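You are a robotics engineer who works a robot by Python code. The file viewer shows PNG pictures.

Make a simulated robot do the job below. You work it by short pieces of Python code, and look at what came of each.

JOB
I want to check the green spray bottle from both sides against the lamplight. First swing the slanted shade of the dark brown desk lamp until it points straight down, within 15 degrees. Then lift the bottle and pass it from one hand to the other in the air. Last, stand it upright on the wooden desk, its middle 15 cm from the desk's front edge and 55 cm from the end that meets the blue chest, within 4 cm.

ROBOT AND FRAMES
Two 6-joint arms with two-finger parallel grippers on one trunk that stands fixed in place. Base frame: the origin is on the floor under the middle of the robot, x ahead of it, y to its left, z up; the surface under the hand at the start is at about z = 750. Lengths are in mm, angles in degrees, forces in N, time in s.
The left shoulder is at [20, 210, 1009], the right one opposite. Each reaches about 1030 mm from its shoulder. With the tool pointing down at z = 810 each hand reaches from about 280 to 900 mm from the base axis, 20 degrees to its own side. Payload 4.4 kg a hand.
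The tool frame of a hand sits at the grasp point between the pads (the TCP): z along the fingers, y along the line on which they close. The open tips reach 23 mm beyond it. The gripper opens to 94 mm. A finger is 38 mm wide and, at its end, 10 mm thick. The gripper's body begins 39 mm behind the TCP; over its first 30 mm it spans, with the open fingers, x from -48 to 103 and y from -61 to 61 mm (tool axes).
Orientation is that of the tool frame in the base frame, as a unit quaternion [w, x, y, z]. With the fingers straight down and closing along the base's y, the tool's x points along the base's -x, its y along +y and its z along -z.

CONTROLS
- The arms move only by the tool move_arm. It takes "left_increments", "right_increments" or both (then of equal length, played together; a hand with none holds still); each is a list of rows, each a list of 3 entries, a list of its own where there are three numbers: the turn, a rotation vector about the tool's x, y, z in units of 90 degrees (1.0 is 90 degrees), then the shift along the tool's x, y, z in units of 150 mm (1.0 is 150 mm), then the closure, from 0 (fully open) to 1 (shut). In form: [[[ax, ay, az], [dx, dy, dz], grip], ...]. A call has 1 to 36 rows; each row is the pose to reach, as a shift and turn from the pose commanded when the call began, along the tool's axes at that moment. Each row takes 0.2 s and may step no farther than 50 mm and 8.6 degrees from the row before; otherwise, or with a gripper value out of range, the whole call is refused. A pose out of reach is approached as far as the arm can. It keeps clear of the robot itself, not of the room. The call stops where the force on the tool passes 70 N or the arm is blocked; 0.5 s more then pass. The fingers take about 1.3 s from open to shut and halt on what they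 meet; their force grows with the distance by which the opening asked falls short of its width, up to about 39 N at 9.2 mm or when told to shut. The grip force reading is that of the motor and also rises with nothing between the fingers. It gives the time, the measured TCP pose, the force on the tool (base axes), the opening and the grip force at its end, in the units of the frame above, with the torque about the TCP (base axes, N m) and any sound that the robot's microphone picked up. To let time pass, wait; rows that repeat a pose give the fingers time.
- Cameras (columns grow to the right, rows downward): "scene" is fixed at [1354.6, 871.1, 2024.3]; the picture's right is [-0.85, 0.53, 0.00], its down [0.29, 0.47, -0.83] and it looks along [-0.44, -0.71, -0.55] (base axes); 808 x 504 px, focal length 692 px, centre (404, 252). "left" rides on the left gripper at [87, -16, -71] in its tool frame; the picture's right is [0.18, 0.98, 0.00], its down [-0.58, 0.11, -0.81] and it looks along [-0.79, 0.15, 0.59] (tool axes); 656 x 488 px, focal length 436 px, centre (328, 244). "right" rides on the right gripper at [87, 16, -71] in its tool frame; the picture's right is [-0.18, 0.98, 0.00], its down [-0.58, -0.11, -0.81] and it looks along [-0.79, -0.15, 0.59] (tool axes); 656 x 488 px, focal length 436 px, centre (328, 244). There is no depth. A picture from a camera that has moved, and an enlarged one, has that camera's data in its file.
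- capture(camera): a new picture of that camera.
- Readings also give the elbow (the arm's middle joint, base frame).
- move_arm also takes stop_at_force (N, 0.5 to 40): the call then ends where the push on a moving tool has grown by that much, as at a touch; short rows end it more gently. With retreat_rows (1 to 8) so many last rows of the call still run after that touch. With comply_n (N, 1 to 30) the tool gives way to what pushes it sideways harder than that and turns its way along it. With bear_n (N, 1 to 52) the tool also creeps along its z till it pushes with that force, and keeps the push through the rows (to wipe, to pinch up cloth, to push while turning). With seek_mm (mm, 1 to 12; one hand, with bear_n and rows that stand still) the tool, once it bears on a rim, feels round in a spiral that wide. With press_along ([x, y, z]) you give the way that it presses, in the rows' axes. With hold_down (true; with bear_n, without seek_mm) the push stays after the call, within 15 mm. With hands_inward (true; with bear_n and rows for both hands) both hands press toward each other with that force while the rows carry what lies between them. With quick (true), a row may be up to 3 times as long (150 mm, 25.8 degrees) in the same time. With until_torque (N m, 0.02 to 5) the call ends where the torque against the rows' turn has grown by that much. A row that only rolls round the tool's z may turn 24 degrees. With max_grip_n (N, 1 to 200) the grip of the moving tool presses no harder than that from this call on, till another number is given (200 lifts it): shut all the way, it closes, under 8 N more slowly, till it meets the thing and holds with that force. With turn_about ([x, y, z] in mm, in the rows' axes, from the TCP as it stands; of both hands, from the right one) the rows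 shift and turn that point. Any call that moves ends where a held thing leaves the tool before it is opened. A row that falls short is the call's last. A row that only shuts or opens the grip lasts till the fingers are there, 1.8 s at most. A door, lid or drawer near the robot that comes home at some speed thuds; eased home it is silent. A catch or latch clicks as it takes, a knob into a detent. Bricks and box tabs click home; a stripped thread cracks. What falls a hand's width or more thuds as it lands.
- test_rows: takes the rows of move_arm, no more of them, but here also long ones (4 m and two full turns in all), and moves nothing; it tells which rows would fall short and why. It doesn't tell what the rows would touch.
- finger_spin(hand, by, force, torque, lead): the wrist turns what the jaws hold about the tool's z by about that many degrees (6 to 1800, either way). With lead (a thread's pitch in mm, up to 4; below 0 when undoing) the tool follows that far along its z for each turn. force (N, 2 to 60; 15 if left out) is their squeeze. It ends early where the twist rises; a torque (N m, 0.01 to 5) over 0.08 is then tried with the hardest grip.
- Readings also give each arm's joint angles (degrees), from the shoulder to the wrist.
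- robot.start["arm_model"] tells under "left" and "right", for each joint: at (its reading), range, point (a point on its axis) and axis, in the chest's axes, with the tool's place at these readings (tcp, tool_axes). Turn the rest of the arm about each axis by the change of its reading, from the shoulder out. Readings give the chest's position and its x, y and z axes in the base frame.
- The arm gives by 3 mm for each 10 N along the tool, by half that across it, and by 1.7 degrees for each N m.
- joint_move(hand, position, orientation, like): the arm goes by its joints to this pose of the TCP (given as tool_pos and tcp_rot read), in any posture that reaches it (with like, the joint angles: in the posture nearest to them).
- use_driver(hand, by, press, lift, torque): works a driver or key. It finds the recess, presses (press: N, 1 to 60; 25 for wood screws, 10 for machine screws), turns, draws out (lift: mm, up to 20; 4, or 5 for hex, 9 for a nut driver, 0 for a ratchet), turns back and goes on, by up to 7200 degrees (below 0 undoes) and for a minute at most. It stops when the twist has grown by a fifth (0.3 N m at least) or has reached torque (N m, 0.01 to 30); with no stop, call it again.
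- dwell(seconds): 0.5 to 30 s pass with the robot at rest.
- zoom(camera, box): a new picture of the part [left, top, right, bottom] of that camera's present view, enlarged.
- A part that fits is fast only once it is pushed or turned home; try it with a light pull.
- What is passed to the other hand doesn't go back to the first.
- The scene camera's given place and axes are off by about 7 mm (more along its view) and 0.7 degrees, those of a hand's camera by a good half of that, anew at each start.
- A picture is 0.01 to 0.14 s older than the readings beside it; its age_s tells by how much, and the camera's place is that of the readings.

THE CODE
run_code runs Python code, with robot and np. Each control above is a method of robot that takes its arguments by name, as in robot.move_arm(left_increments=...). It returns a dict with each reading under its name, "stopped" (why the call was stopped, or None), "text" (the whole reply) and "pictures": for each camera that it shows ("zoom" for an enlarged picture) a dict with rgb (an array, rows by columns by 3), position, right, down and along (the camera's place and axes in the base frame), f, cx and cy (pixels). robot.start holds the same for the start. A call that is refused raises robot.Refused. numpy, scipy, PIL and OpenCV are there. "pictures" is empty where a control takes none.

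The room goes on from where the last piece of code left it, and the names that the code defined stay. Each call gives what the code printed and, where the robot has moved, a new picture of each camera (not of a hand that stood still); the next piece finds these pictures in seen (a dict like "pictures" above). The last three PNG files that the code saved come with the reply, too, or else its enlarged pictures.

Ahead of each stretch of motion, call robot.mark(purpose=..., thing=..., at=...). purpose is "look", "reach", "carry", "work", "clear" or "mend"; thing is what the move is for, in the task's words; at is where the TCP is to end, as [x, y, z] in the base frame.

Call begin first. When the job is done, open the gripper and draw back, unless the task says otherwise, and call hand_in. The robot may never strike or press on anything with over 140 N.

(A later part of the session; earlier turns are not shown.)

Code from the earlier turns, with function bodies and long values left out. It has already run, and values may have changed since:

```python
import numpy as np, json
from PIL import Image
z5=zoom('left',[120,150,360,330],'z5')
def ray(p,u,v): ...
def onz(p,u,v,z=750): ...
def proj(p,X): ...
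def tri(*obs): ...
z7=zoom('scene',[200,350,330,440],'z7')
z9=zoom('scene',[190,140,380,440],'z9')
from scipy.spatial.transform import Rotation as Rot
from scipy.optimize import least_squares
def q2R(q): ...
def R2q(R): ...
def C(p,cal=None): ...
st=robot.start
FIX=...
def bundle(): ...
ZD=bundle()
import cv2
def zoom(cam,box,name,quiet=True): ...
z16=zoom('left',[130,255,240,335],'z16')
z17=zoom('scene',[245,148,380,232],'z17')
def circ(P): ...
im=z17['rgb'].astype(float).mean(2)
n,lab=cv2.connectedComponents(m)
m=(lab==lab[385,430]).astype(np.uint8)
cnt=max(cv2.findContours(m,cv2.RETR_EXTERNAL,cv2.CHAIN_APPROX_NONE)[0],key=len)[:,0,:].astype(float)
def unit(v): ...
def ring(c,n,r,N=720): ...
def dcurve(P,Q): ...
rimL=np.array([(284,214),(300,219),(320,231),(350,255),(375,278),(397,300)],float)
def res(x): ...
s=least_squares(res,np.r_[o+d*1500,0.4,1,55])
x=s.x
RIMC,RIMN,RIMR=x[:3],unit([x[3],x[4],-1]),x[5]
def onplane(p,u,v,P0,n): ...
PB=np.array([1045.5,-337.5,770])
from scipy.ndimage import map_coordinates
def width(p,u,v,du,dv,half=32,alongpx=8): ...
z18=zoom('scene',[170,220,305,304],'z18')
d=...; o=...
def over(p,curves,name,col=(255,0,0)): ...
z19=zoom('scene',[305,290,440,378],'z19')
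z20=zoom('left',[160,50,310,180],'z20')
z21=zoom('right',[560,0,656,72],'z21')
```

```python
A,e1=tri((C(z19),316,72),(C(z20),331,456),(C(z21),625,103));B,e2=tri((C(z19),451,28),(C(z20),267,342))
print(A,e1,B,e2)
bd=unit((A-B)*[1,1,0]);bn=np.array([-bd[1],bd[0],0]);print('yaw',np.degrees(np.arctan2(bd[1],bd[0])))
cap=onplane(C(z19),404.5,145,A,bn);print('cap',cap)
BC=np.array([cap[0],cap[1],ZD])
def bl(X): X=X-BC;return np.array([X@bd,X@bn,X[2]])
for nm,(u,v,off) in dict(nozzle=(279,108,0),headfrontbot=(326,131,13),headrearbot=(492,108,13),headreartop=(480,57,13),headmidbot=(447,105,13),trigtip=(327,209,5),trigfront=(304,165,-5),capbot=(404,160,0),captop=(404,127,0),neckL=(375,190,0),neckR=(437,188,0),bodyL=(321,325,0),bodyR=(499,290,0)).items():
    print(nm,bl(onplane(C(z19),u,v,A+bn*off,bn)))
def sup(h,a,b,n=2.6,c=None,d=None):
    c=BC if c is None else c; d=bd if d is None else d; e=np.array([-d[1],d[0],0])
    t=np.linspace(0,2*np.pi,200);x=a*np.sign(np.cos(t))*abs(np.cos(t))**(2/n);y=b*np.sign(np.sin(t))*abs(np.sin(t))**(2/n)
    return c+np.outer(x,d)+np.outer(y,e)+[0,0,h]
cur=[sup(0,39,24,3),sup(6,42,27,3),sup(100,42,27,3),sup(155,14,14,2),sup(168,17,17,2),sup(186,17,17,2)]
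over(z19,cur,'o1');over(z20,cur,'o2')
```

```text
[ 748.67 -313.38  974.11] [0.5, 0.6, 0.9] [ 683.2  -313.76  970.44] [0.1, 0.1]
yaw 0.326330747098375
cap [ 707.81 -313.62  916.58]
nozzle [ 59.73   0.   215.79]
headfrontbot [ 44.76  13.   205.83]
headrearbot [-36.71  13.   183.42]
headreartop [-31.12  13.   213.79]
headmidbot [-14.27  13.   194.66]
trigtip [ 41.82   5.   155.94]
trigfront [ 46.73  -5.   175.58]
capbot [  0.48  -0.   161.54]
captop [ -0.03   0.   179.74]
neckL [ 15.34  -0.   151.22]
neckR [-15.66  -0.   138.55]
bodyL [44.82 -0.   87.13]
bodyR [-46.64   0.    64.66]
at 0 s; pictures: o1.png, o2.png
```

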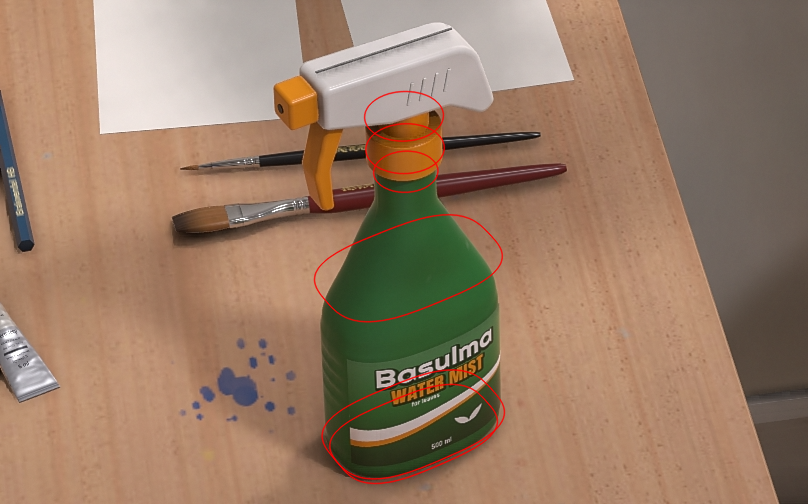

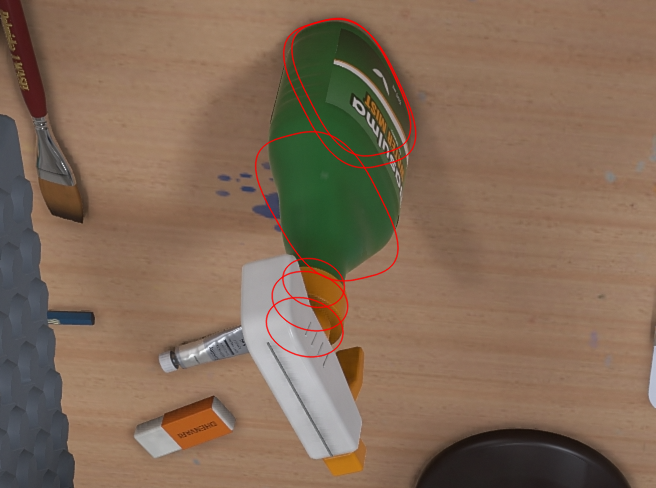

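```python
AM=robot.start['arm_model'];CH=np.array(robot.start['chest position'])
def fk(h,q,full=False):
    m=AM[h];R=np.eye(3);t=np.zeros(3);pts=[];axs=[]
    for i in range(7):
        a=np.array(m['axis'][i]);p=np.array(m['point'][i])
        pts.append(R@p+t+CH);axs.append(R@a)
        if np.linalg.norm(a)<.5: continue
        Ri=Rot.from_rotvec(unit(a)*np.radians(q[i]-m['at'][i])).as_matrix()
        t=R@(p-Ri@p)+t;R=R@Ri
    P=R@np.array(m['tcp'])+t+CH;T=R@np.array(m['tool_axes']).T
    return (P,T,np.array(pts),np.array(axs)) if full else (P,T)
IDX=[0,1,3,4,5,6]
def ik(h,P,R,q0):
    def f(x):
        q=np.zeros(7);q[IDX]=x;p,T=fk(h,q)
        return np.r_[p-P,200*Rot.from_matrix(T@R.T).as_rotvec()]
    rg=np.array(AM[h]['range'])[IDX]
    s=least_squares(f,np.clip(np.array(q0,float)[IDX],rg[:,0]+.01,rg[:,1]-.01),bounds=(rg[:,0],rg[:,1]))
    q=np.zeros(7);q[IDX]=s.x;return q,round(float(np.linalg.norm(s.fun)),2)
def frame(z,x):
    z=unit(z);x=unit(np.asarray(x,float)-z*(np.asarray(x,float)@z));return np.stack([x,np.cross(z,x),z],1)
def az(a): return np.array([np.cos(np.radians(a)),np.sin(np.radians(a)),0])
DN=np.array([0,0,-1.])
H=unit(np.cross(DN,RIMN));print('hinge',H)
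col=onplane(C(z17),327,171,RIMC,np.cross(H,RIMN));print('collar end',col,(col-RIMC)@H,(col-RIMC)@RIMN)
PIV=RIMC+RIMN*((col-RIMC)@RIMN);print('pivot',PIV)
qR0=st['right_joint angles'];qL0=st['left_joint angles']
Rl0=frame(H,RIMN);Rl1=frame(H,DN)
for nm,P,R in [('pre',PIV-100*H,Rl0),('grip',PIV-8*H,Rl0),('swung',PIV-8*H,Rl1),('back',PIV-100*H,Rl1),('prebottle',BC+[-80,0,160],frame(az(0),DN)),('bottle',BC+[-5,0,160],frame(az(0),DN)),('pass',np.array([660,-220,ZD+260]),frame(az(70),DN)),('pass',np.array([660,-220,ZD+260]),frame(az(85),DN))]:
    print(nm,P,ik('right',P,R,[0,20,0,80,20,-30,0]),ik('right',P,R,[0,20,0,80,-140,30,140]))
def slant(a,s): 
    s=np.radians(s);return frame(DN*np.cos(s)-az(a)*np.sin(s),az(a))
for nm,P,R in [('pass',np.array([660,-220,ZD+325]),slant(70,20)),('pass',np.array([660,-220,ZD+325]),slant(85,20)),('pass',np.array([660,-170,ZD+325]),slant(75,25)),('place',np.array([718,-284,ZD+225]),slant(140,20)),('place',np.array([718,-284,ZD+225]),slant(130,25))]:
    q,e=ik('left',P,R,qL0);print(nm,q,e,fk('left',q,True)[2][[3,5]])
def lineplane(p,a,b): return unit(np.cross(ray(C(p),*a)[1],ray(C(p),*b)[1]))
print('pole dir',unit(np.cross(lineplane(z7,(307,302),(255,0)),lineplane(z5,(455,131),(434,437)))))
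for u,v,du,dv in [(353,480,.18,1),(343,420,.15,1),(335,350,.03,1),(338,275,-.15,1),(355,200,-.33,1),(380,125,-.36,1),(412,35,-.38,1)]:
    w,(o,d)=width(z18,u,v,du,dv);tp=((PB-o)[:2]@d[:2])/(d[:2]@d[:2])
    print(u,v,round(w*tp,2),o+d*13.6/w)
```

```text
hinge [ 0.92 -0.39  0.  ]
collar end [ 816.28 -436.53 1279.75] 30.626463912351078 -84.98200396375996
pivot [ 788.11 -424.51 1279.75]
pre [ 696.13 -385.26 1279.75] (array([ -4.87,  16.38,   0.  ,  95.49,  44.43, -39.53, -16.22]), 0.0) (array([   4.73,   15.41,    0.  ,  107.06, -145.1 ,   42.12,  172.  ]), 29.43)
grip [ 780.75 -421.37 1279.75] (array([ -0.68,  25.91,   0.  ,  77.89,  47.41, -31.05, -21.43]), 0.0) (array([   7.73,   25.15,    0.  ,   90.45, -146.19,   35.19,  172.  ]), 23.34)
swung [ 780.75 -421.37 1279.75] (array([ -0.68,  25.91,   0.  ,  77.89,  47.4 , -31.05, -64.72]), 0.0) (array([  10.23,   25.  ,    0.  ,   90.86, -159.86,   35.44,  143.22]), 0.0)
back [ 696.13 -385.26 1279.75] (array([ -4.87,  16.38,   0.  ,  95.5 ,  44.42, -39.54, -59.51]), 0.0) (array([   8.16,   15.49,    0.  ,  107.74, -159.87,   42.98,  144.56]), 0.0)
prebottle [ 627.81 -313.62  906.85] (array([  8.18,  44.68,   0.  , 129.53,  -8.21, -84.27, -19.23]), 0.0) (array([  11.27,   44.32,    0.  ,  129.88, -164.  ,   83.63,  158.16]), 99.62)
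bottle [ 702.81 -313.62  906.85] (array([  6.98,  47.68,   0.  , 117.05,  -7.23, -74.85, -18.15]), 0.0) (array([  10.59,   47.03,    0.  ,  117.33, -164.  ,   72.92,  155.22]), 94.23)
pass [ 660.   -220.   1006.85] (array([ 16.63,  39.78,   0.  , 112.04, -95.2 , -71.37,  22.67]), 0.0) (array([ 16.63,  39.78,   0.  , 112.04, -95.2 , -71.37,  22.67]), 0.0)
pass [ 660.   -220.   1006.85] (array([  18.01,   43.77,    0.  ,  102.09, -111.57,  -80.39,   31.91]), 0.0) (array([  18.01,   43.77,    0.  ,  102.09, -111.57,  -80.39,   31.91]), 0.0)
pass [-38.1   60.77   0.    51.22   3.36  74.05 -71.82] 0.0 [[ 356.05   27.64 1279.78]
 [ 680.69 -163.09 1238.17]]
pass [-38.62  58.16   0.    57.19   1.07  66.07 -56.53] 0.0 [[ 346.39   36.78 1297.02]
 [ 665.26 -159.67 1238.17]]
pass [-34.3   54.48   0.    61.43   7.6   67.12 -72.73] 0.0 [[ 353.25   77.34 1310.31]
 [ 679.34  -97.73 1232.26]]
place [-40.62  71.21   0.    51.45 -19.24  51.6    9.2 ] 0.0 [[ 365.19  -30.74 1215.11]
 [ 671.62 -245.07 1138.17]]
place [-39.75  69.07   0.    55.59 -14.82  44.31  -3.42] 0.0 [[ 366.18  -17.26 1228.27]
 [ 669.91 -226.68 1132.26]]
pole dir [-0.  0.  1.]
353 480 13.57 [1045.09 -340.35 1085.95]
343 420 13.56 [1044.82 -341.46 1112.26]
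335 350 13.52 [1043.07 -344.54 1140.7 ]
338 275 13.45 [1035.81 -348.87 1168.02]
355 200 7.53 [  774.92 -1299.31   559.55]
380 125 6.52 [  660.2  -1624.18   395.23]
412 35 12.03 [ 958.16 -480.7  1172.56]
at 0 s; pictures: none, as the robot has not moved
```

```python
Ppre=PIV-110*H+30*RIMN
qpre,e=ik('right',Ppre,Rl0,[0,20,0,80,20,-30,0]);print(qpre,e)
path=np.array([fk('right',np.array(qR0)+(qpre-qR0)*s)[0] for s in np.linspace(0,1,11)]);print(path)
assert np.linalg.norm(path-PIV,axis=1).min()>105
robot.mark(purpose='reach',thing='shade of the dark brown desk lamp',at=list(map(float,PIV-6*H)))
r=robot.joint_move(hand='right',position=list(map(float,Ppre)),orientation=list(map(float,R2q(Rl0))),like=list(map(float,qpre)))
print(r['text']);last=r
```

```text
[ -6.58  17.72   0.    98.49  43.02 -43.75 -13.4 ] 0.0
[[ 438.98 -500.88 1357.63]
 [ 495.68 -469.71 1333.53]
 [ 547.27 -436.08 1317.43]
 [ 592.75 -403.91 1308.31]
 [ 631.53 -376.51 1304.22]
 [ 663.21 -356.26 1302.67]
 [ 687.36 -344.31 1301.  ]
 [ 703.38 -340.6  1296.83]
 [ 710.5  -343.88 1288.49]
 [ 707.92 -352.04 1275.36]
 [ 695.01 -362.41 1257.92]]
t: 4.5
left_tool_pos: [364.6, -46.9, 1442.9]
left_tcp_rot: [0.0, 0.221, 0.975, -0.002]
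left_wrist_force: [1.2, -0.5, 0.4]
left_torque: [-0.01, 0.01, 0.0]
left_gripper_width: 93.7
left_gripper_force: 0.0
left_joint angles: [-59.6, 19.2, 0.0, 70.2, -10.5, 107.8, 32.3]
left_elbow: [117.5, 201.2, 1470.3]
right_tool_pos: [693.7, -363.3, 1258.0]
right_tcp_rot: [0.696, 0.386, 0.592, 0.125]
right_wrist_force: [0.3, -0.4, 0.1]
right_torque: [0.01, 0.0, 0.03]
right_gripper_width: 94.3
right_gripper_force: 0.2
right_joint angles: [-6.5, 17.6, 0.0, 98.7, 42.6, -43.7, -13.0]
right_elbow: [197.9, -339.5, 1423.0]
chest position: [-0.9, 0.1, 1008.4]
chest axes: [[1.0, 0.0, 0.0], [0.0, 1.0, 0.0], [0.0, 0.0, 1.0]]
at 5 s; pictures: scene, right
```

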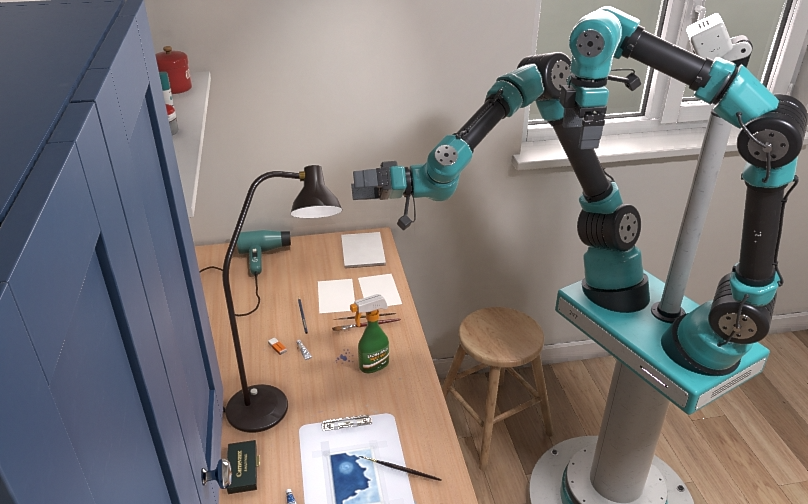

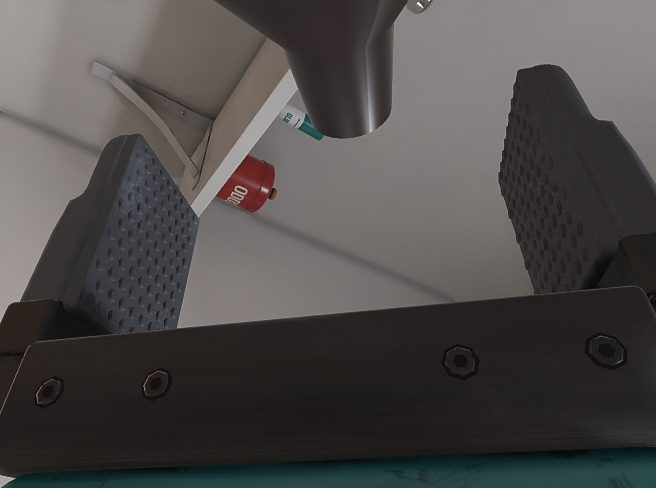

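```python
R1=dict(seen['right']);R1['cam']='right'
z22=zoom('right',[190,0,460,200],'z22')
z23=zoom('scene',[280,140,440,240],'z23')
def shade(c,n): return [ring(c,n,RIMR),ring(c-25*n,n,50),ring(c-58*n,n,23),ring(c-103*n,n,19.5),c-85*n]
over(z22,shade(RIMC,RIMN),'o1')
def pose(h): return np.array(last[h+'_tool_pos']),q2R(last[h+'_tcp_rot'])
def fingers(h):
    P,R=pose(h);w=last[h+'_gripper_width']/2
    return [P+np.array([[-19,s*y,-15],[-19,s*y,23],[19,s*y,23],[19,s*y,-15]])@R.T for s in (1,-1) for y in (w,w+10)]
over(z23,shade(RIMC,RIMN)+fingers('right'),'o2')
```

```text
at 5 s; pictures: z23.png, o1.png, o2.png
```

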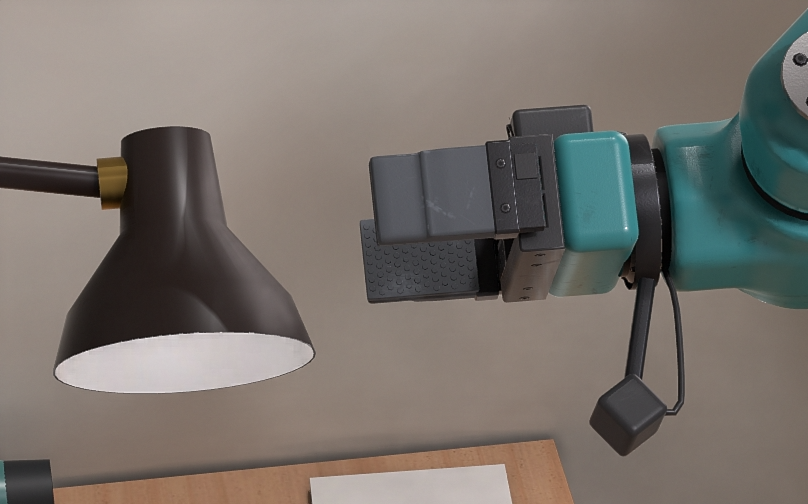

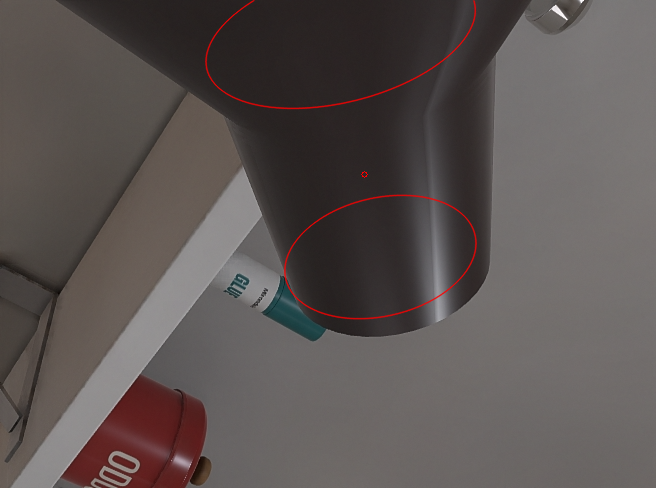

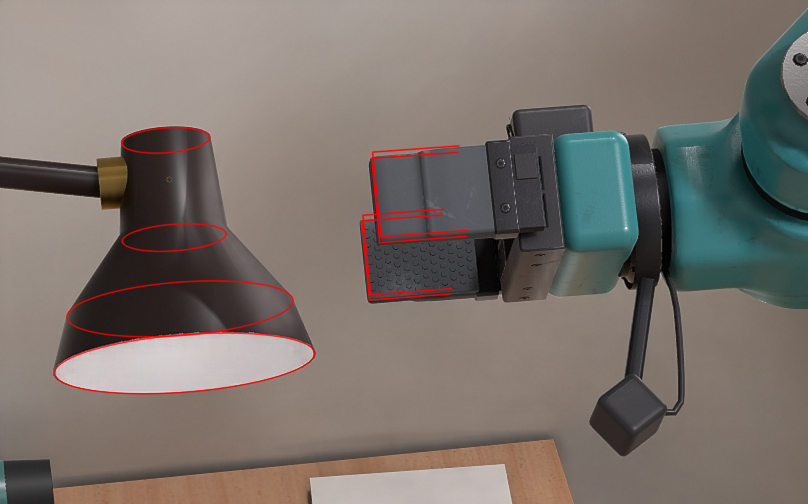

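```python
P,R=pose('right')
FIX+= [((z23,373.5,200.5),P+R@[0,55,23]),((z23,364,261),P+R@[0,-50,23])]*2
ZD=bundle()
over(R1,fingers('right'),'o3')
def hull(p,pts):
    q=proj(C(p),pts);i=cv2.convexHull(q.astype(np.float32),returnPoints=False)[:,0];return q[np.r_[i,i[0]]]
def edgepts(p,segs,half=10):
    im=cv2.GaussianBlur(p['rgb'].astype(np.float32).mean(2),(0,0),1.0);out=[]
    for a,b,N in segs:
        a=np.array(a,float);b=np.array(b,float);t=unit(b-a);nr=np.array([-t[1],t[0]])
        for s in np.linspace(0,1,N):
            k=np.linspace(-half,half,half*10+1);Pp=a+(b-a)*s+np.outer(k,nr)
            g=np.abs(np.gradient(map_coordinates(im,[Pp[:,1],Pp[:,0]],order=3)));out.append(Pp[np.argmax(g)]+.5)
    return np.array(out)
neckR=edgepts(z22,[((237,150),(280,270),6),((495,80),(490,255),6),((335,331),(410,331),4)],8)
coneR=edgepts(z22,[((80,15),(210,107),6),((524,8),(502,40),3)],5)
neckS=edgepts(z17,[((461,130),(474,205),6),((352,125),(352,135),2),((352,207),(352,220),2),((385,104),(435,103),4)],6)
coneS=edgepts(z17,[((340,248),(297,312),6),((490,238),(545,293),6)],6)
def res(x):
    c=x[:3];n=unit([x[3],x[4],-1]);r,l1,r1,l2,r2,r3=x[5:]
    neck=np.r_[ring(c-l1*n,n,r1,200),ring(c-l2*n,n,r2,200)];cone=np.r_[ring(c-l1*n,n,r1,200),ring(c-25*n,n,r3,200)]
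    return np.r_[dcurve(cnt[::16]+.5,proj(C(z17),ring(c,n,r-0.8))),0.15*dcurve(rimL,proj(C(z16),ring(c,n,r))),
      dcurve(neckS,hull(z17,neck)),dcurve(coneS,hull(z17,cone)),.5*dcurve(neckR,hull(z22,neck)),.5*dcurve(coneR,hull(z22,cone))]
s=least_squares(res,np.r_[RIMC+[2,2,0],.37,.87,57,58,23,103,19.5,50],loss='soft_l1');x=s.x;print(x,s.cost,np.abs(s.fun).max())
RIMC,RIMN,RIMR=x[:3],unit([x[3],x[4],-1]),x[5];SH=x[5:]
H=unit(np.cross(DN,RIMN));col=onplane(C(z17),327,171,RIMC,np.cross(H,RIMN));LP=-(col-RIMC)@RIMN
PIV=RIMC-RIMN*LP;print('pivot',PIV,LP,'H',H,'tilt',np.degrees(np.arccos(-RIMN[2])),'in tool',R.T@(PIV-P),R.T@RIMN)
def shade(c,n): return [ring(c,n,SH[0]),ring(c-25*n,n,SH[5]),ring(c-SH[1]*n,n,SH[2]),ring(c-SH[3]*n,n,SH[4]),c-LP*n]
over(z22,shade(RIMC,RIMN),'o1');over(z23,shade(RIMC,RIMN)+fingers('right'),'o2')
for nm,(u,v,y) in dict(camcorner=(590,422,16),cambot=(624,456,16),box=(512,112,0),boxtop=(550,106,0),rail=(503,300,-55),wristbot=(780,305,0)).items():
    print(nm,R.T@(onplane(C(z23),u,v,P+R[:,1]*y,R[:,1])-P))
```

```text
{'scene': array([ 1.67,  2.87, 19.05, -0.46,  0.03,  0.11]), 'left': array([-0.15,  0.06, -0.79, -0.24, -0.07,  0.23]), 'right': array([ 0.12,  1.12,  1.55, -0.17, -0.07,  0.25])} 749.251685644179 cost 8.599019773258515 max 2.1162269995442595
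sd [3.69 3.12 3.46 0.11 0.13 0.13 2.56 2.61 2.31 0.17 0.17 0.14 2.76 2.52 3.18 0.2  0.24 0.18 3.04]
switch (array([1016.24, -367.99,  777.55]), [1.1, 0.5, 0.6])
pencil end (array([ 803.82, -523.1 ,  752.35]), [0.2, 0.2, 0.1])
pencil tip (array([ 751.52, -690.1 ,  752.79]), [0.1, 0.1])
tubeA (array([ 831.77, -427.76,  749.83]), [0.2, 0.2])
tubeB (array([ 851.8 , -428.22,  749.91]), [0.3, 0.3])
spot (array([ 675.15, -237.22,  749.52]), [0.2, 0.2])
brush (array([765.8 ,  79.78, 757.11]), [0.1, 0.1])
screw1 (array([ 822.76, -157.28,  756.01]), [0.4, 0.4])
screw2 (array([ 903.71, -188.55,  756.58]), [0.1, 0.1])
moon (array([925.52, -62.95, 753.35]), [0.3, 0.3])
paperA (array([ 669.55, -726.63,  749.18]), [0.1, 0.2, 0.2])
paperB (array([ 733.41, -584.94,  750.17]), [0.2, 0.2])
paperC (array([ 574.3 , -683.24,  749.25]), [0.3, 0.3])
paperD (array([ 556.47, -676.94,  750.04]), [0.0, 0.0])
redbrush (array([ 552.21, -432.86,  754.39]), [0.2, 0.2])
blackbrush (array([ 548.08, -463.53,  752.97]), [0.1, 0.1])
boxA (array([1127.28, -250.57,  768.97]), [0.2, 0.2])
padA (array([ 492.84, -907.62,  761.44]), [0.3, 0.3])
padB (array([ 567.6 , -747.92,  757.76]), [0.4, 0.4])
[ 809.57 -370.88 1219.83    0.37    0.86   57.49   62.28   23.75  103.11   20.37   49.53] 38.1905893867878 3.822358973309878
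pivot [ 786.54 -424.04 1281.62] 84.70119469593399 H [ 0.92 -0.4   0.  ] tilt 43.15886862248471 in tool [-30.71   1.75 109.18] [ 1.   -0.    0.01]
camcorner [ 98.2   16.   -65.02]
cambot [114.76  16.   -78.45]
box [-50.62  -0.   -46.93]
boxtop [-52.15  -0.   -64.48]
rail [ 22.99 -55.   -39.6 ]
wristbot [  48.54   -0.   -159.05]
at 5 s; pictures: o3.png, o1.png, o2.png
```

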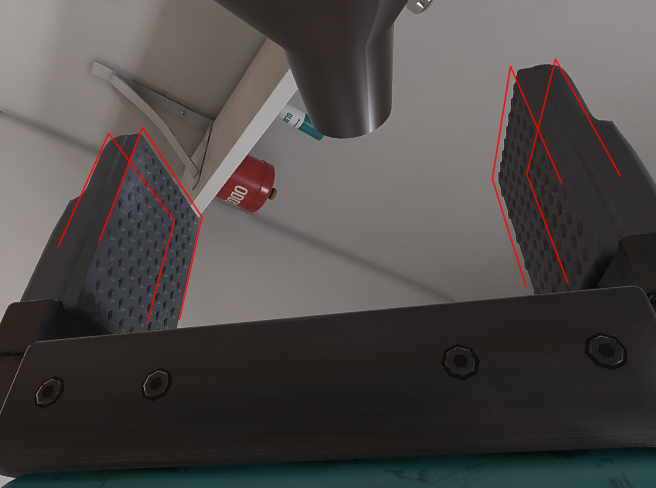

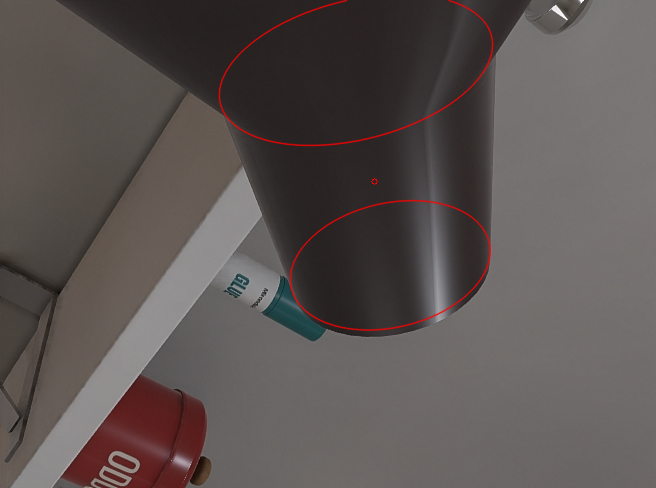

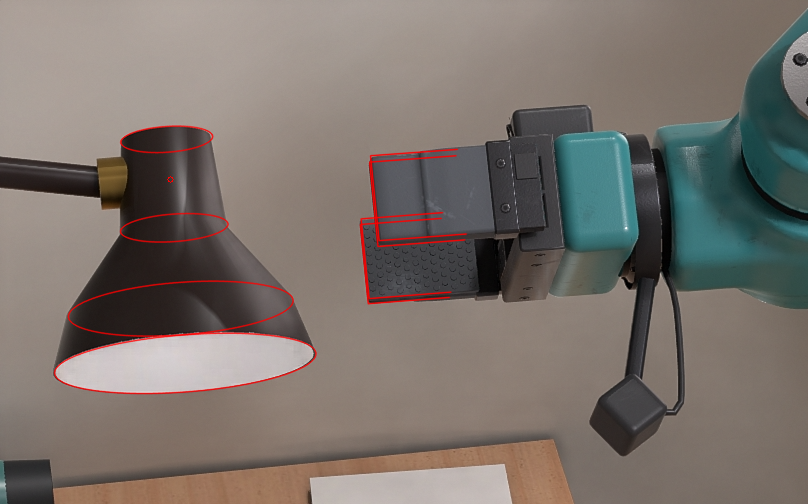

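```python
def rows(h,poses,base=None):
    P0,R0_=base or pose(h);out=[]
    for P,R,g in poses:
        out.append([[float(a) for a in Rot.from_matrix(R0_.T@R).as_rotvec()/(np.pi/2)],[float(a) for a in R0_.T@(P-P0)/150],float(np.clip(g,0,1))])
    return out
def slerp(Ra,Rb,s): return Ra@Rot.from_rotvec(Rot.from_matrix(Ra.T@Rb).as_rotvec()*s).as_matrix()
def ease(s): s=np.clip(s,0,1);return s*s*(3-2*s)
def bez(pts,s):
    pts=[np.asarray(p,float) for p in pts]
    while len(pts)>1: pts=[a*(1-s)+b*s for a,b in zip(pts,pts[1:])]
    return pts[0]
def show(r,hs=('left','right')):
    print('t',r['t'],'stopped',r['stopped'])
    for l in r['text'].split('\n'):
        if l.startswith(('chest','t:')): continue
        if any(l.startswith(h) for h in hs) or not l.startswith(('left','right')): print(' ',l)
def move(left=None,right=None,**kw):
    global last
    a={}
    if left: a['left_increments']=rows('left',left)
    if right: a['right_increments']=rows('right',right)
    last=robot.move_arm(**a,**kw);show(last,[k.split('_')[0] for k in a]);return last
P,R=pose('right');Rl0=frame(H,RIMN);Rl1=frame(H,DN)
PIV=PIV-0.3*R[:,1]
Pg=PIV-6*H
ps=[(bez([P,Pg-70*H,Pg-40*H,Pg],ease(s)),slerp(R,Rl0,s),0.15*s) for s in np.linspace(0,1,8)[1:]]
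move(right=ps)
R2=dict(robot.capture(camera='right')['pictures']['right']);R2['cam']='right'
over(R2,shade(RIMC,RIMN)+fingers('right'),'o1')
z24=zoom('scene',[260,140,400,240],'z24')
```

```text
t 6.3 stopped None
  right_tool_pos: [781.9, -421.0, 1281.8]
  right_tcp_rot: [0.697, 0.389, 0.59, 0.124]
  right_wrist_force: [0.5, 0.1, 0.0]
  right_torque: [-0.01, -0.01, -0.03]
  right_gripper_width: 79.7
  right_gripper_force: 0.2
  right_joint angles: [-0.7, 26.0, 0.0, 77.4, 48.1, -31.0, -22.1]
  right_elbow: [262.6, -343.3, 1386.3]
  right joints allow a turn about the tool's z of: [190.0, -150.0]
at 6 s; pictures: scene, right, o1.png, z24.png
```

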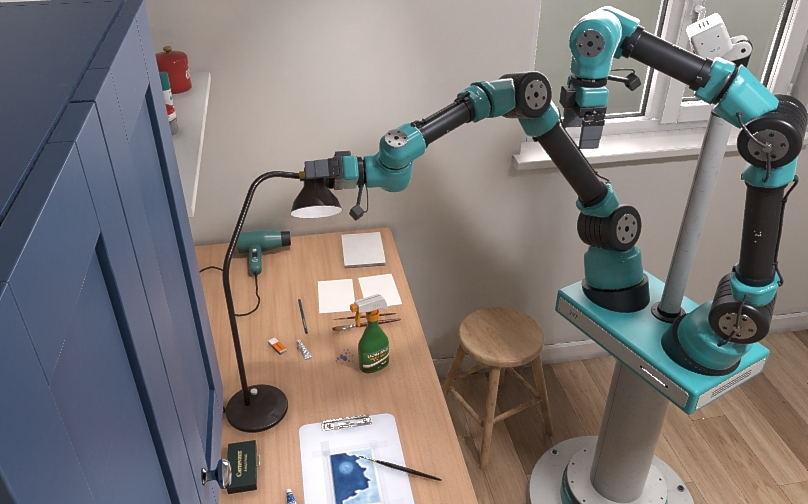

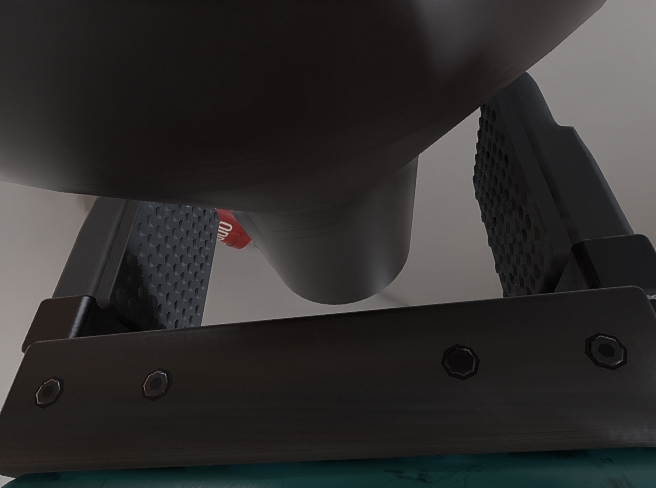

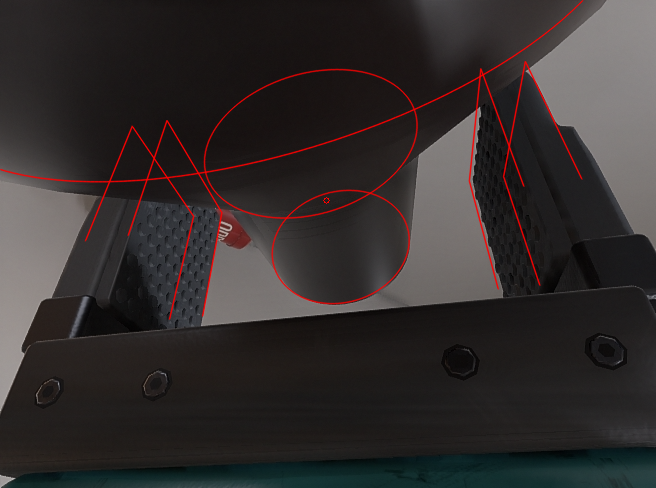

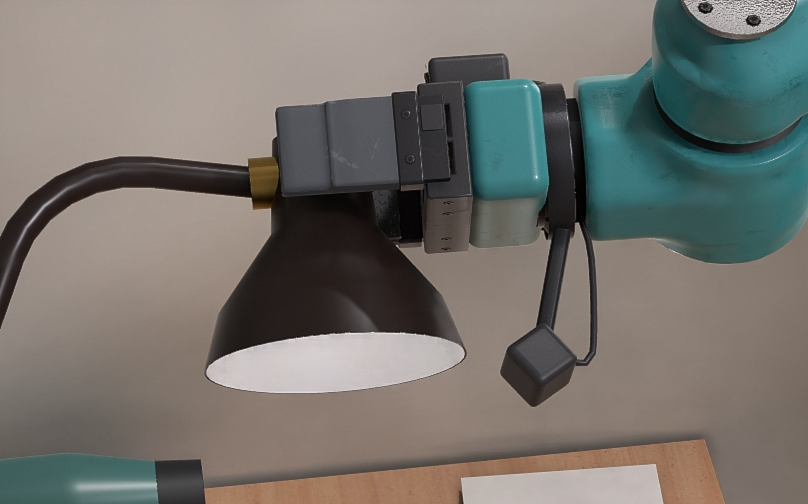

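```python
move(right=[(Pg,Rl0,g) for g in (0.35,0.6,1,1)],max_grip_n=30)
if np.linalg.norm(last['right_wrist_force'])<8 and 40<last['right_gripper_width']<50:
    robot.mark(purpose='work',thing='shade of the dark brown desk lamp',at=list(map(float,Pg)))
    P,R=pose('right')
    move(right=[(P,slerp(R,Rl1,s),1) for s in (0.05,0.14,0.25,0.35)],until_torque=1.0)
z25=zoom('scene',[260,140,400,240],'z25')
z26=zoom('scene',[200,350,330,440],'z26')
```

```text
t 8.3 stopped None
  right_tool_pos: [781.4, -421.3, 1281.2]
  right_tcp_rot: [0.697, 0.388, 0.591, 0.118]
  right_wrist_force: [1.2, 0.1, 2.8]
  right_mean force: [0.85, 0.6, 3.36]
  right_torque: [0.03, 0.05, -0.09]
  right_gripper_width: 43.4
  right_gripper_force: 22.9
  right_joint angles: [-0.8, 25.9, 0.0, 77.7, 48.2, -31.5, -22.5]
  right_elbow: [260.0, -343.4, 1390.7]
  right joints allow a turn about the tool's z of: [190.0, -150.0]
t 9.5 stopped None
  right_tool_pos: [781.6, -421.2, 1281.3]
  right_tcp_rot: [0.708, 0.308, 0.634, 0.029]
  right_wrist_force: [0.8, -0.8, 3.7]
  right_torque: [0.21, -0.03, -0.06]
  right_gripper_width: 43.4
  right_gripper_force: 22.8
  right_joint angles: [-0.8, 25.9, 0.0, 77.8, 47.6, -31.7, -36.8]
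  right_elbow: [261.8, -343.2, 1387.7]
  right joints allow a turn about the tool's z of: [210.0, -130.0]
at 10 s; pictures: scene, right, z25.png, z26.png
```

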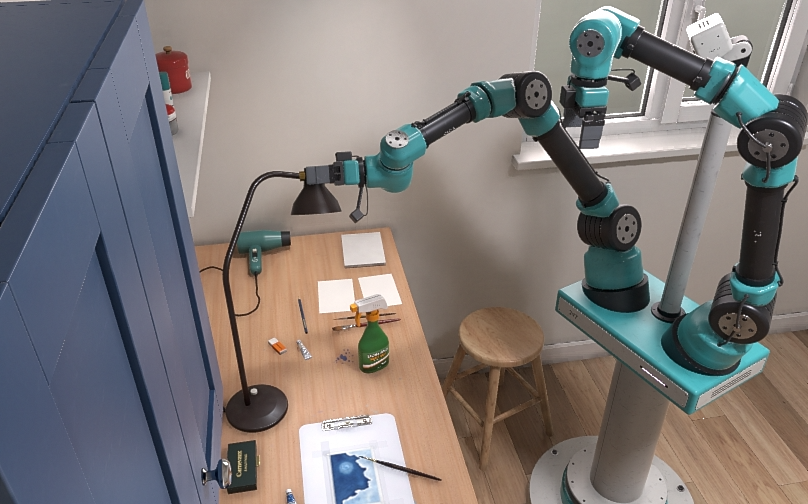

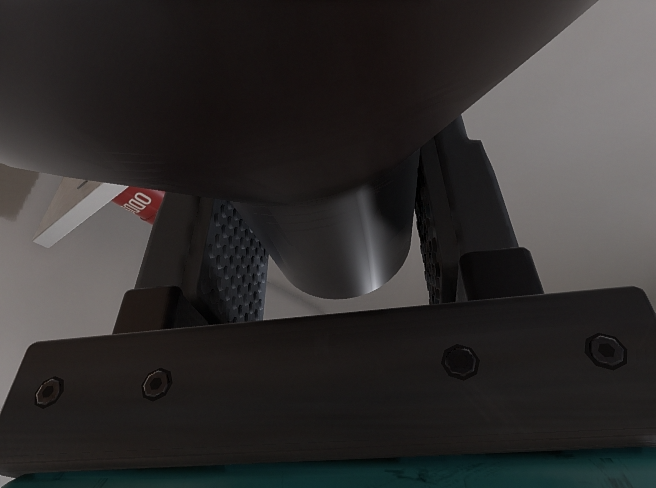

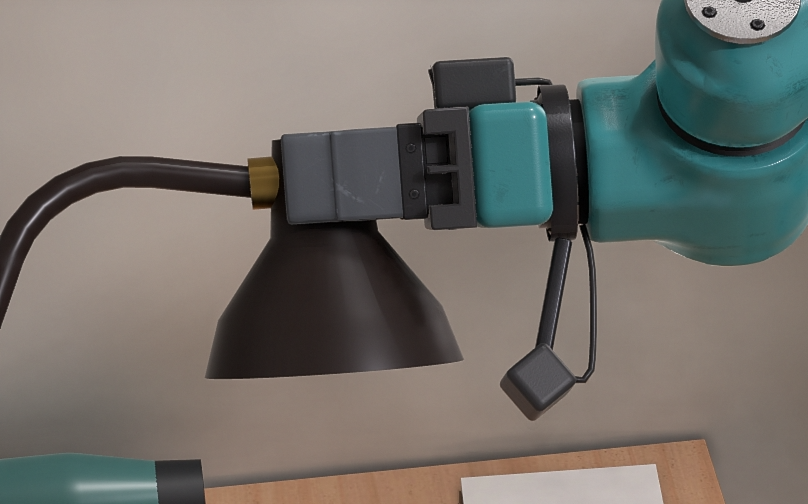

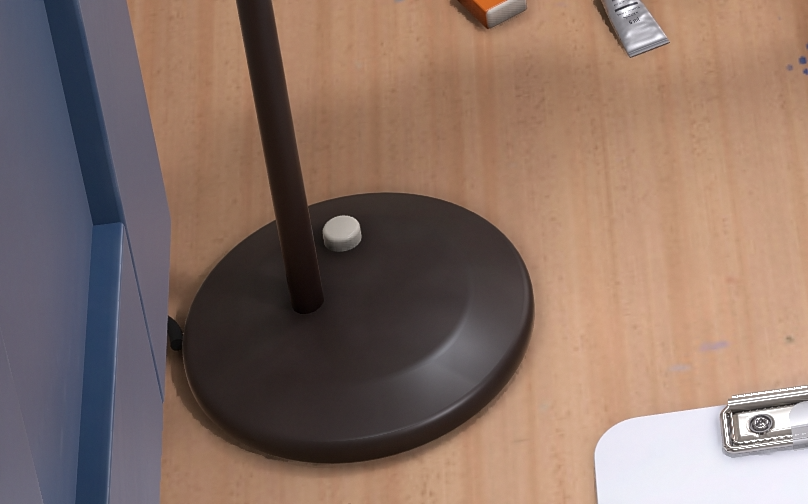

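```python
P,R=pose('right')
Rend=Rl1@Rot.from_rotvec([0,0,np.radians(-1.5)]).as_matrix()
move(right=[(P+[0,0,.4*s],slerp(R,Rend,s),1) for s in (0.1,0.3,0.52,0.74,0.92,1)],until_torque=1.0)
z25=zoom('scene',[260,140,400,240],'z25')
over(z25,shade(PIV+LP*DN,DN),'o1')
z26=zoom('scene',[200,350,330,440],'z26')
```

```text
t 11.1 stopped None
  right_tool_pos: [781.7, -421.6, 1281.3]
  right_tcp_rot: [0.691, 0.137, 0.693, -0.154]
  right_wrist_force: [0.2, 0.5, -0.8]
  right_torque: [0.1, -0.44, -0.23]
  right_gripper_width: 43.4
  right_gripper_force: 23.1
  right_joint angles: [-0.8, 25.9, 0.0, 77.6, 48.3, -31.6, -66.9]
  right_elbow: [261.5, -344.4, 1387.9]
  right joints allow a turn about the tool's z of: [240.0, -100.0]
at 11 s; pictures: scene, right, z25.png, o1.png, z26.png
```

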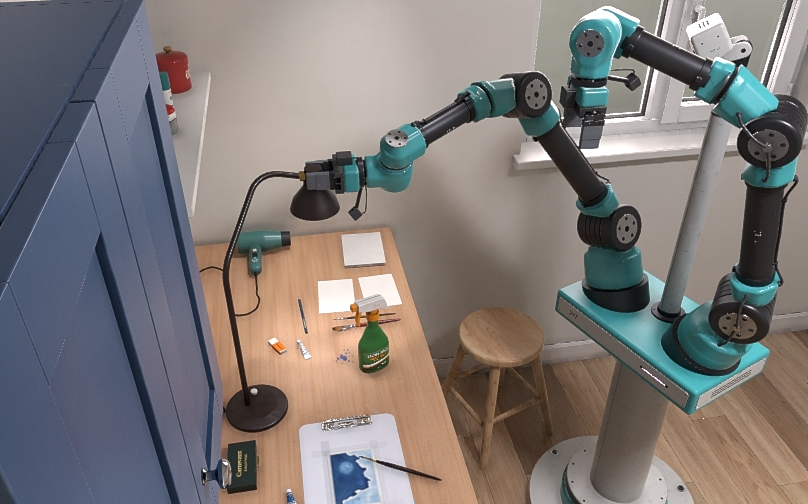

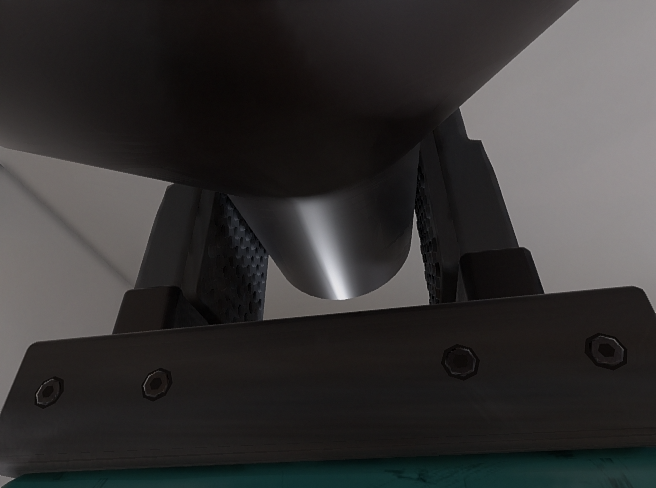

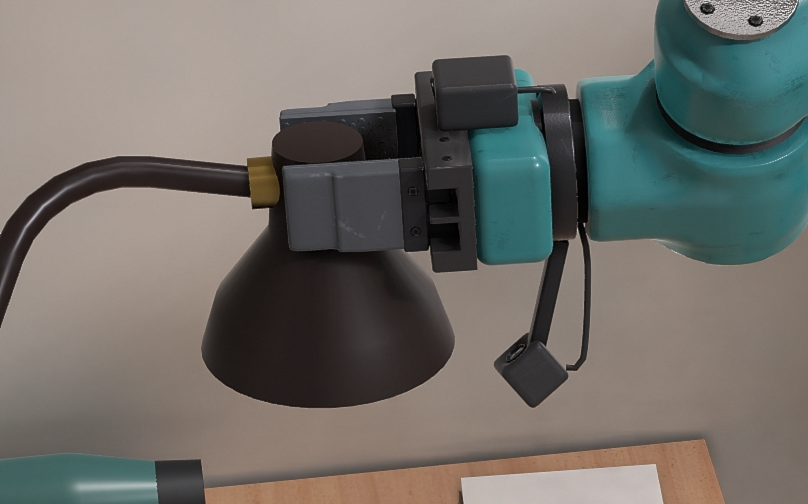

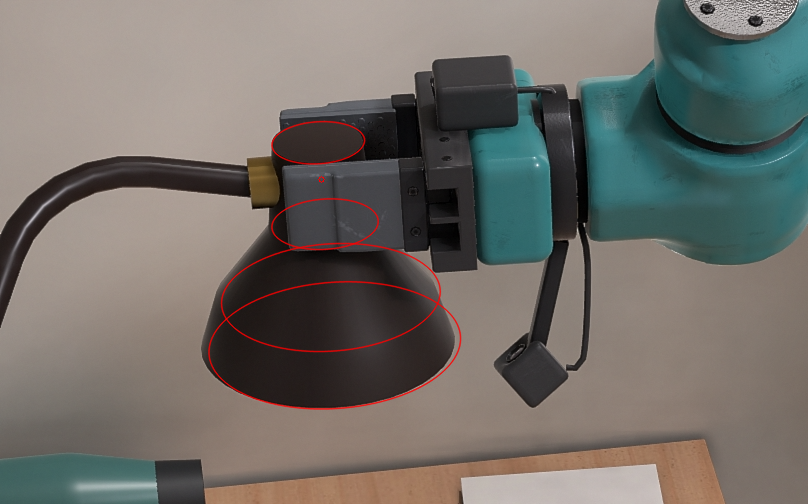

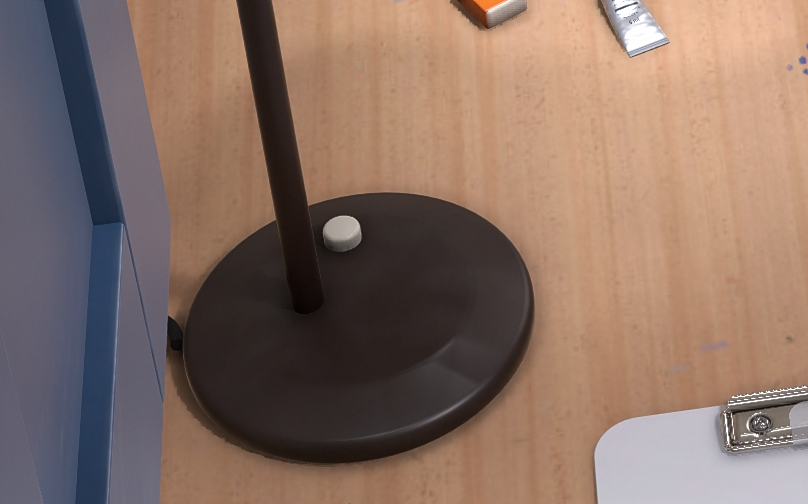

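```python
A,e1=tri((C(z19),316,72),(C(z20),331,456),(C(z21),625,103));B,e2=tri((C(z19),451,28),(C(z20),267,342))
bd=unit((A-B)*[1,1,0]);bn=np.array([-bd[1],bd[0],0])
cap=onplane(C(z19),404.5,145,A,bn);BC=np.array([cap[0],cap[1],ZD]);print(BC,bd,cap,A,B)
P,R=pose('right')
Pb=P-85*H
robot.mark(purpose='clear',thing='shade of the dark brown desk lamp',at=list(map(float,Pb)))
move(right=[(P,R,0.25)]+[(P+(Pb-P)*s,R,0.2) for s in (0.15,0.45,0.8,1)])
P,R=pose('right')
Rb=frame(bd,DN);Pcap=BC-5*bd+[0,0,158]
Pn=Pcap-25*bd
ctrl=[P,P-70*H+[0,0,-30],Pcap+[-120,0,150],Pcap+[-130,0,-15],Pcap+[-90,0,0],Pn]
N=18
ps=[(bez(ctrl,0.5*ease(s)+0.5*s),slerp(R,Rb,ease(s*1.3)),0.2) for s in np.linspace(0,1,N+1)[1:]]
pp=np.array([P]+[p[0] for p in ps]);print(np.c_[pp[1:],np.linalg.norm(np.diff(pp,axis=0),axis=1)])
t=robot.test_rows(right_increments=rows('right',ps));print(t['text'])
z25=zoom('scene',[260,140,400,240],'z25')
over(z25,shade(PIV+LP*DN,DN),'o1')
```

```text
[ 707.41 -314.64  749.25] [ 1. -0.  0.] [ 707.41 -314.64  918.64] [ 748.15 -314.65  975.96] [ 682.82 -314.64  972.46]
t 12.9 stopped None
  right_tool_pos: [701.6, -388.0, 1281.7]
  right_tcp_rot: [0.688, 0.131, 0.697, -0.151]
  right_wrist_force: [0.1, 0.4, -0.2]
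  right_torque: [0.0, -0.01, 0.0]
  right_gripper_width: 75.8
  right_gripper_force: 0.1
  right_joint angles: [-4.6, 16.7, 0.0, 94.1, 45.7, -38.6, -62.7]
  right_elbow: [194.4, -343.9, 1425.0]
  right joints allow a turn about the tool's z of: [230.0, -110.0]
[[ 691.36 -383.35 1275.22   12.98]
 [ 678.87 -377.18 1262.84   18.63]
 [ 664.88 -369.68 1243.15   25.3 ]
 [ 650.21 -361.26 1215.66   32.27]
 [ 635.82 -352.44 1181.03   38.52]
 [ 622.69 -343.84 1140.96   43.04]
 [ 611.73 -336.   1097.97   45.05]
 [ 603.72 -329.32 1055.     44.21]
 [ 599.25 -324.05 1014.96   40.63]
 [ 598.6  -320.19  980.26   34.92]
 [ 601.76 -317.6   952.48   28.08]
 [ 608.41 -316.04  932.18   21.42]
 [ 617.94 -315.21  918.92   16.35]
 [ 629.56 -314.82  911.47   13.81]
 [ 642.32 -314.68  908.12   13.19]
 [ 655.2  -314.64  907.16   12.91]
 [ 667.2  -314.64  907.16   12.01]
 [ 677.41 -314.64  907.25   10.21]]
every row is in reach
at 13 s; pictures: scene, right, z25.png, o1.png
```

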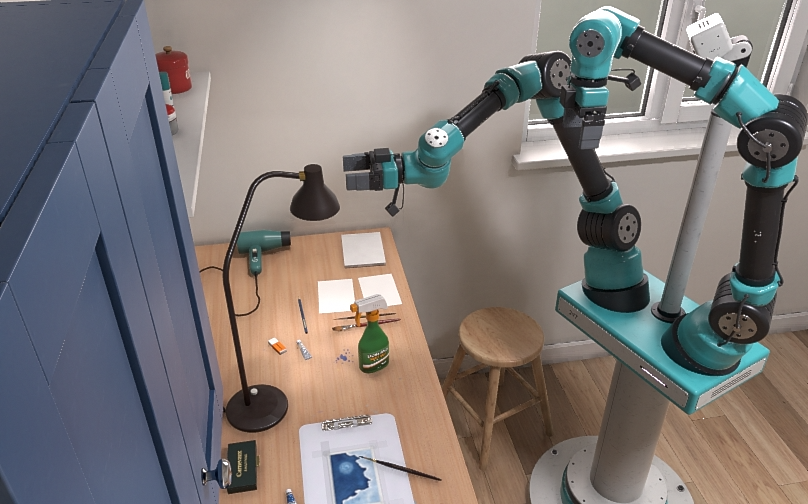

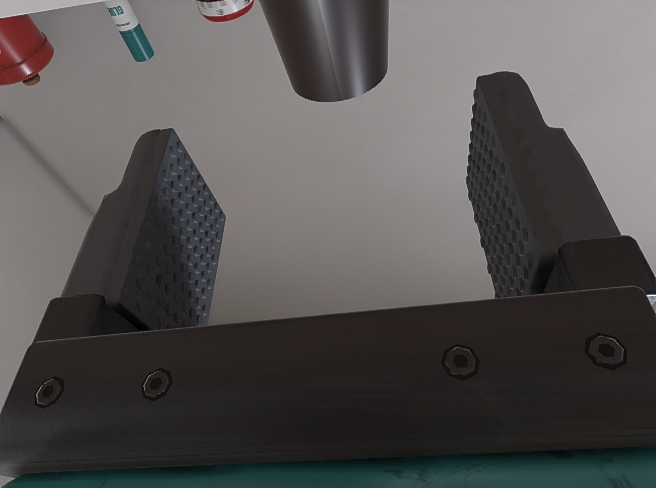

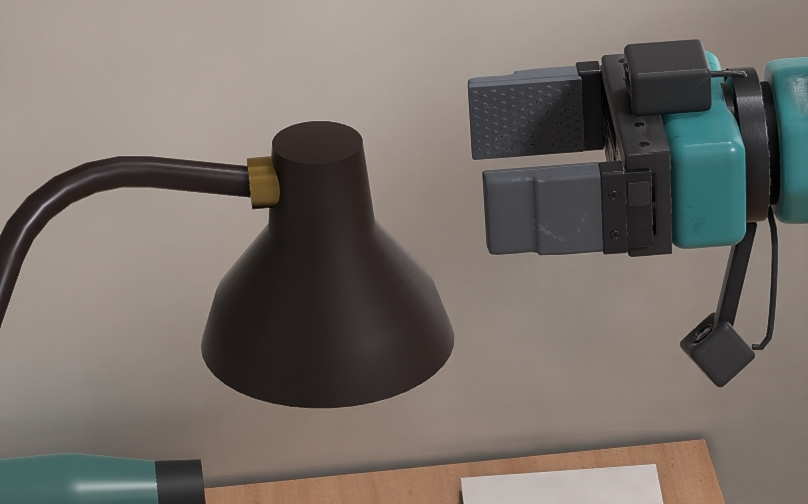

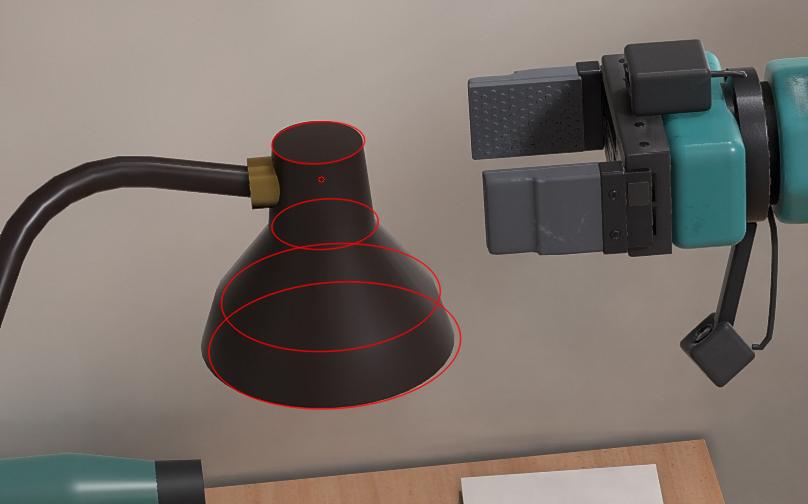

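```python
robot.mark(purpose='reach',thing='green spray bottle',at=list(map(float,Pcap)))
move(right=ps)
def cap_(h):
    p=dict(robot.capture(camera=h)['pictures'][h]);p['cam']=h;return p
def bottle(c,Rb_):
    # Rb_: columns nozzle dir, side, up
    o=np.zeros(3);ex=np.array([1.,0,0])
    cs=[sup(0,37,22.5,3,o,ex),sup(6,40,25.5,3,o,ex),sup(82,40,25.5,3,o,ex),sup(140,14,14,2,o,ex),sup(161,17,17,2,o,ex),sup(179,17,17,2,o,ex)]
    for y in (-13,13): cs.append(np.array([[45,y,205],[45,y,226],[-25,y,223],[-32,y,213],[-38,y,186],[-14,y,194],[45,y,205]],float))
    cs.append(np.array([[40.7,0,226.7],[-24.6,0,223.2]]))
    return [c+k@Rb_.T for k in cs]
RB0=np.stack([bd,bn,-DN],1)
R3=cap_('right');over(R3,bottle(BC,RB0)[2:]+fingers('right'),'o1')
z27=zoom('scene',[325,280,485,385],'z27');over(z27,bottle(BC,RB0)+fingers('right'),'o2')
```

```text
t 16.9 stopped None
  right_tool_pos: [676.9, -316.1, 908.9]
  right_tcp_rot: [0.706, 0.003, 0.708, -0.005]
  right_wrist_force: [0.1, 0.0, -1.0]
  right_torque: [0.02, -0.06, -0.02]
  right_gripper_width: 75.8
  right_gripper_force: 0.1
  right_joint angles: [7.3, 46.3, 0.0, 121.3, -6.8, -77.7, -18.9]
  right_elbow: [385.9, -354.2, 1267.4]
  right joints allow a turn about the tool's z of: [190.0, -150.0]
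at 17 s; pictures: scene, right, o1.png, z27.png, o2.png
```

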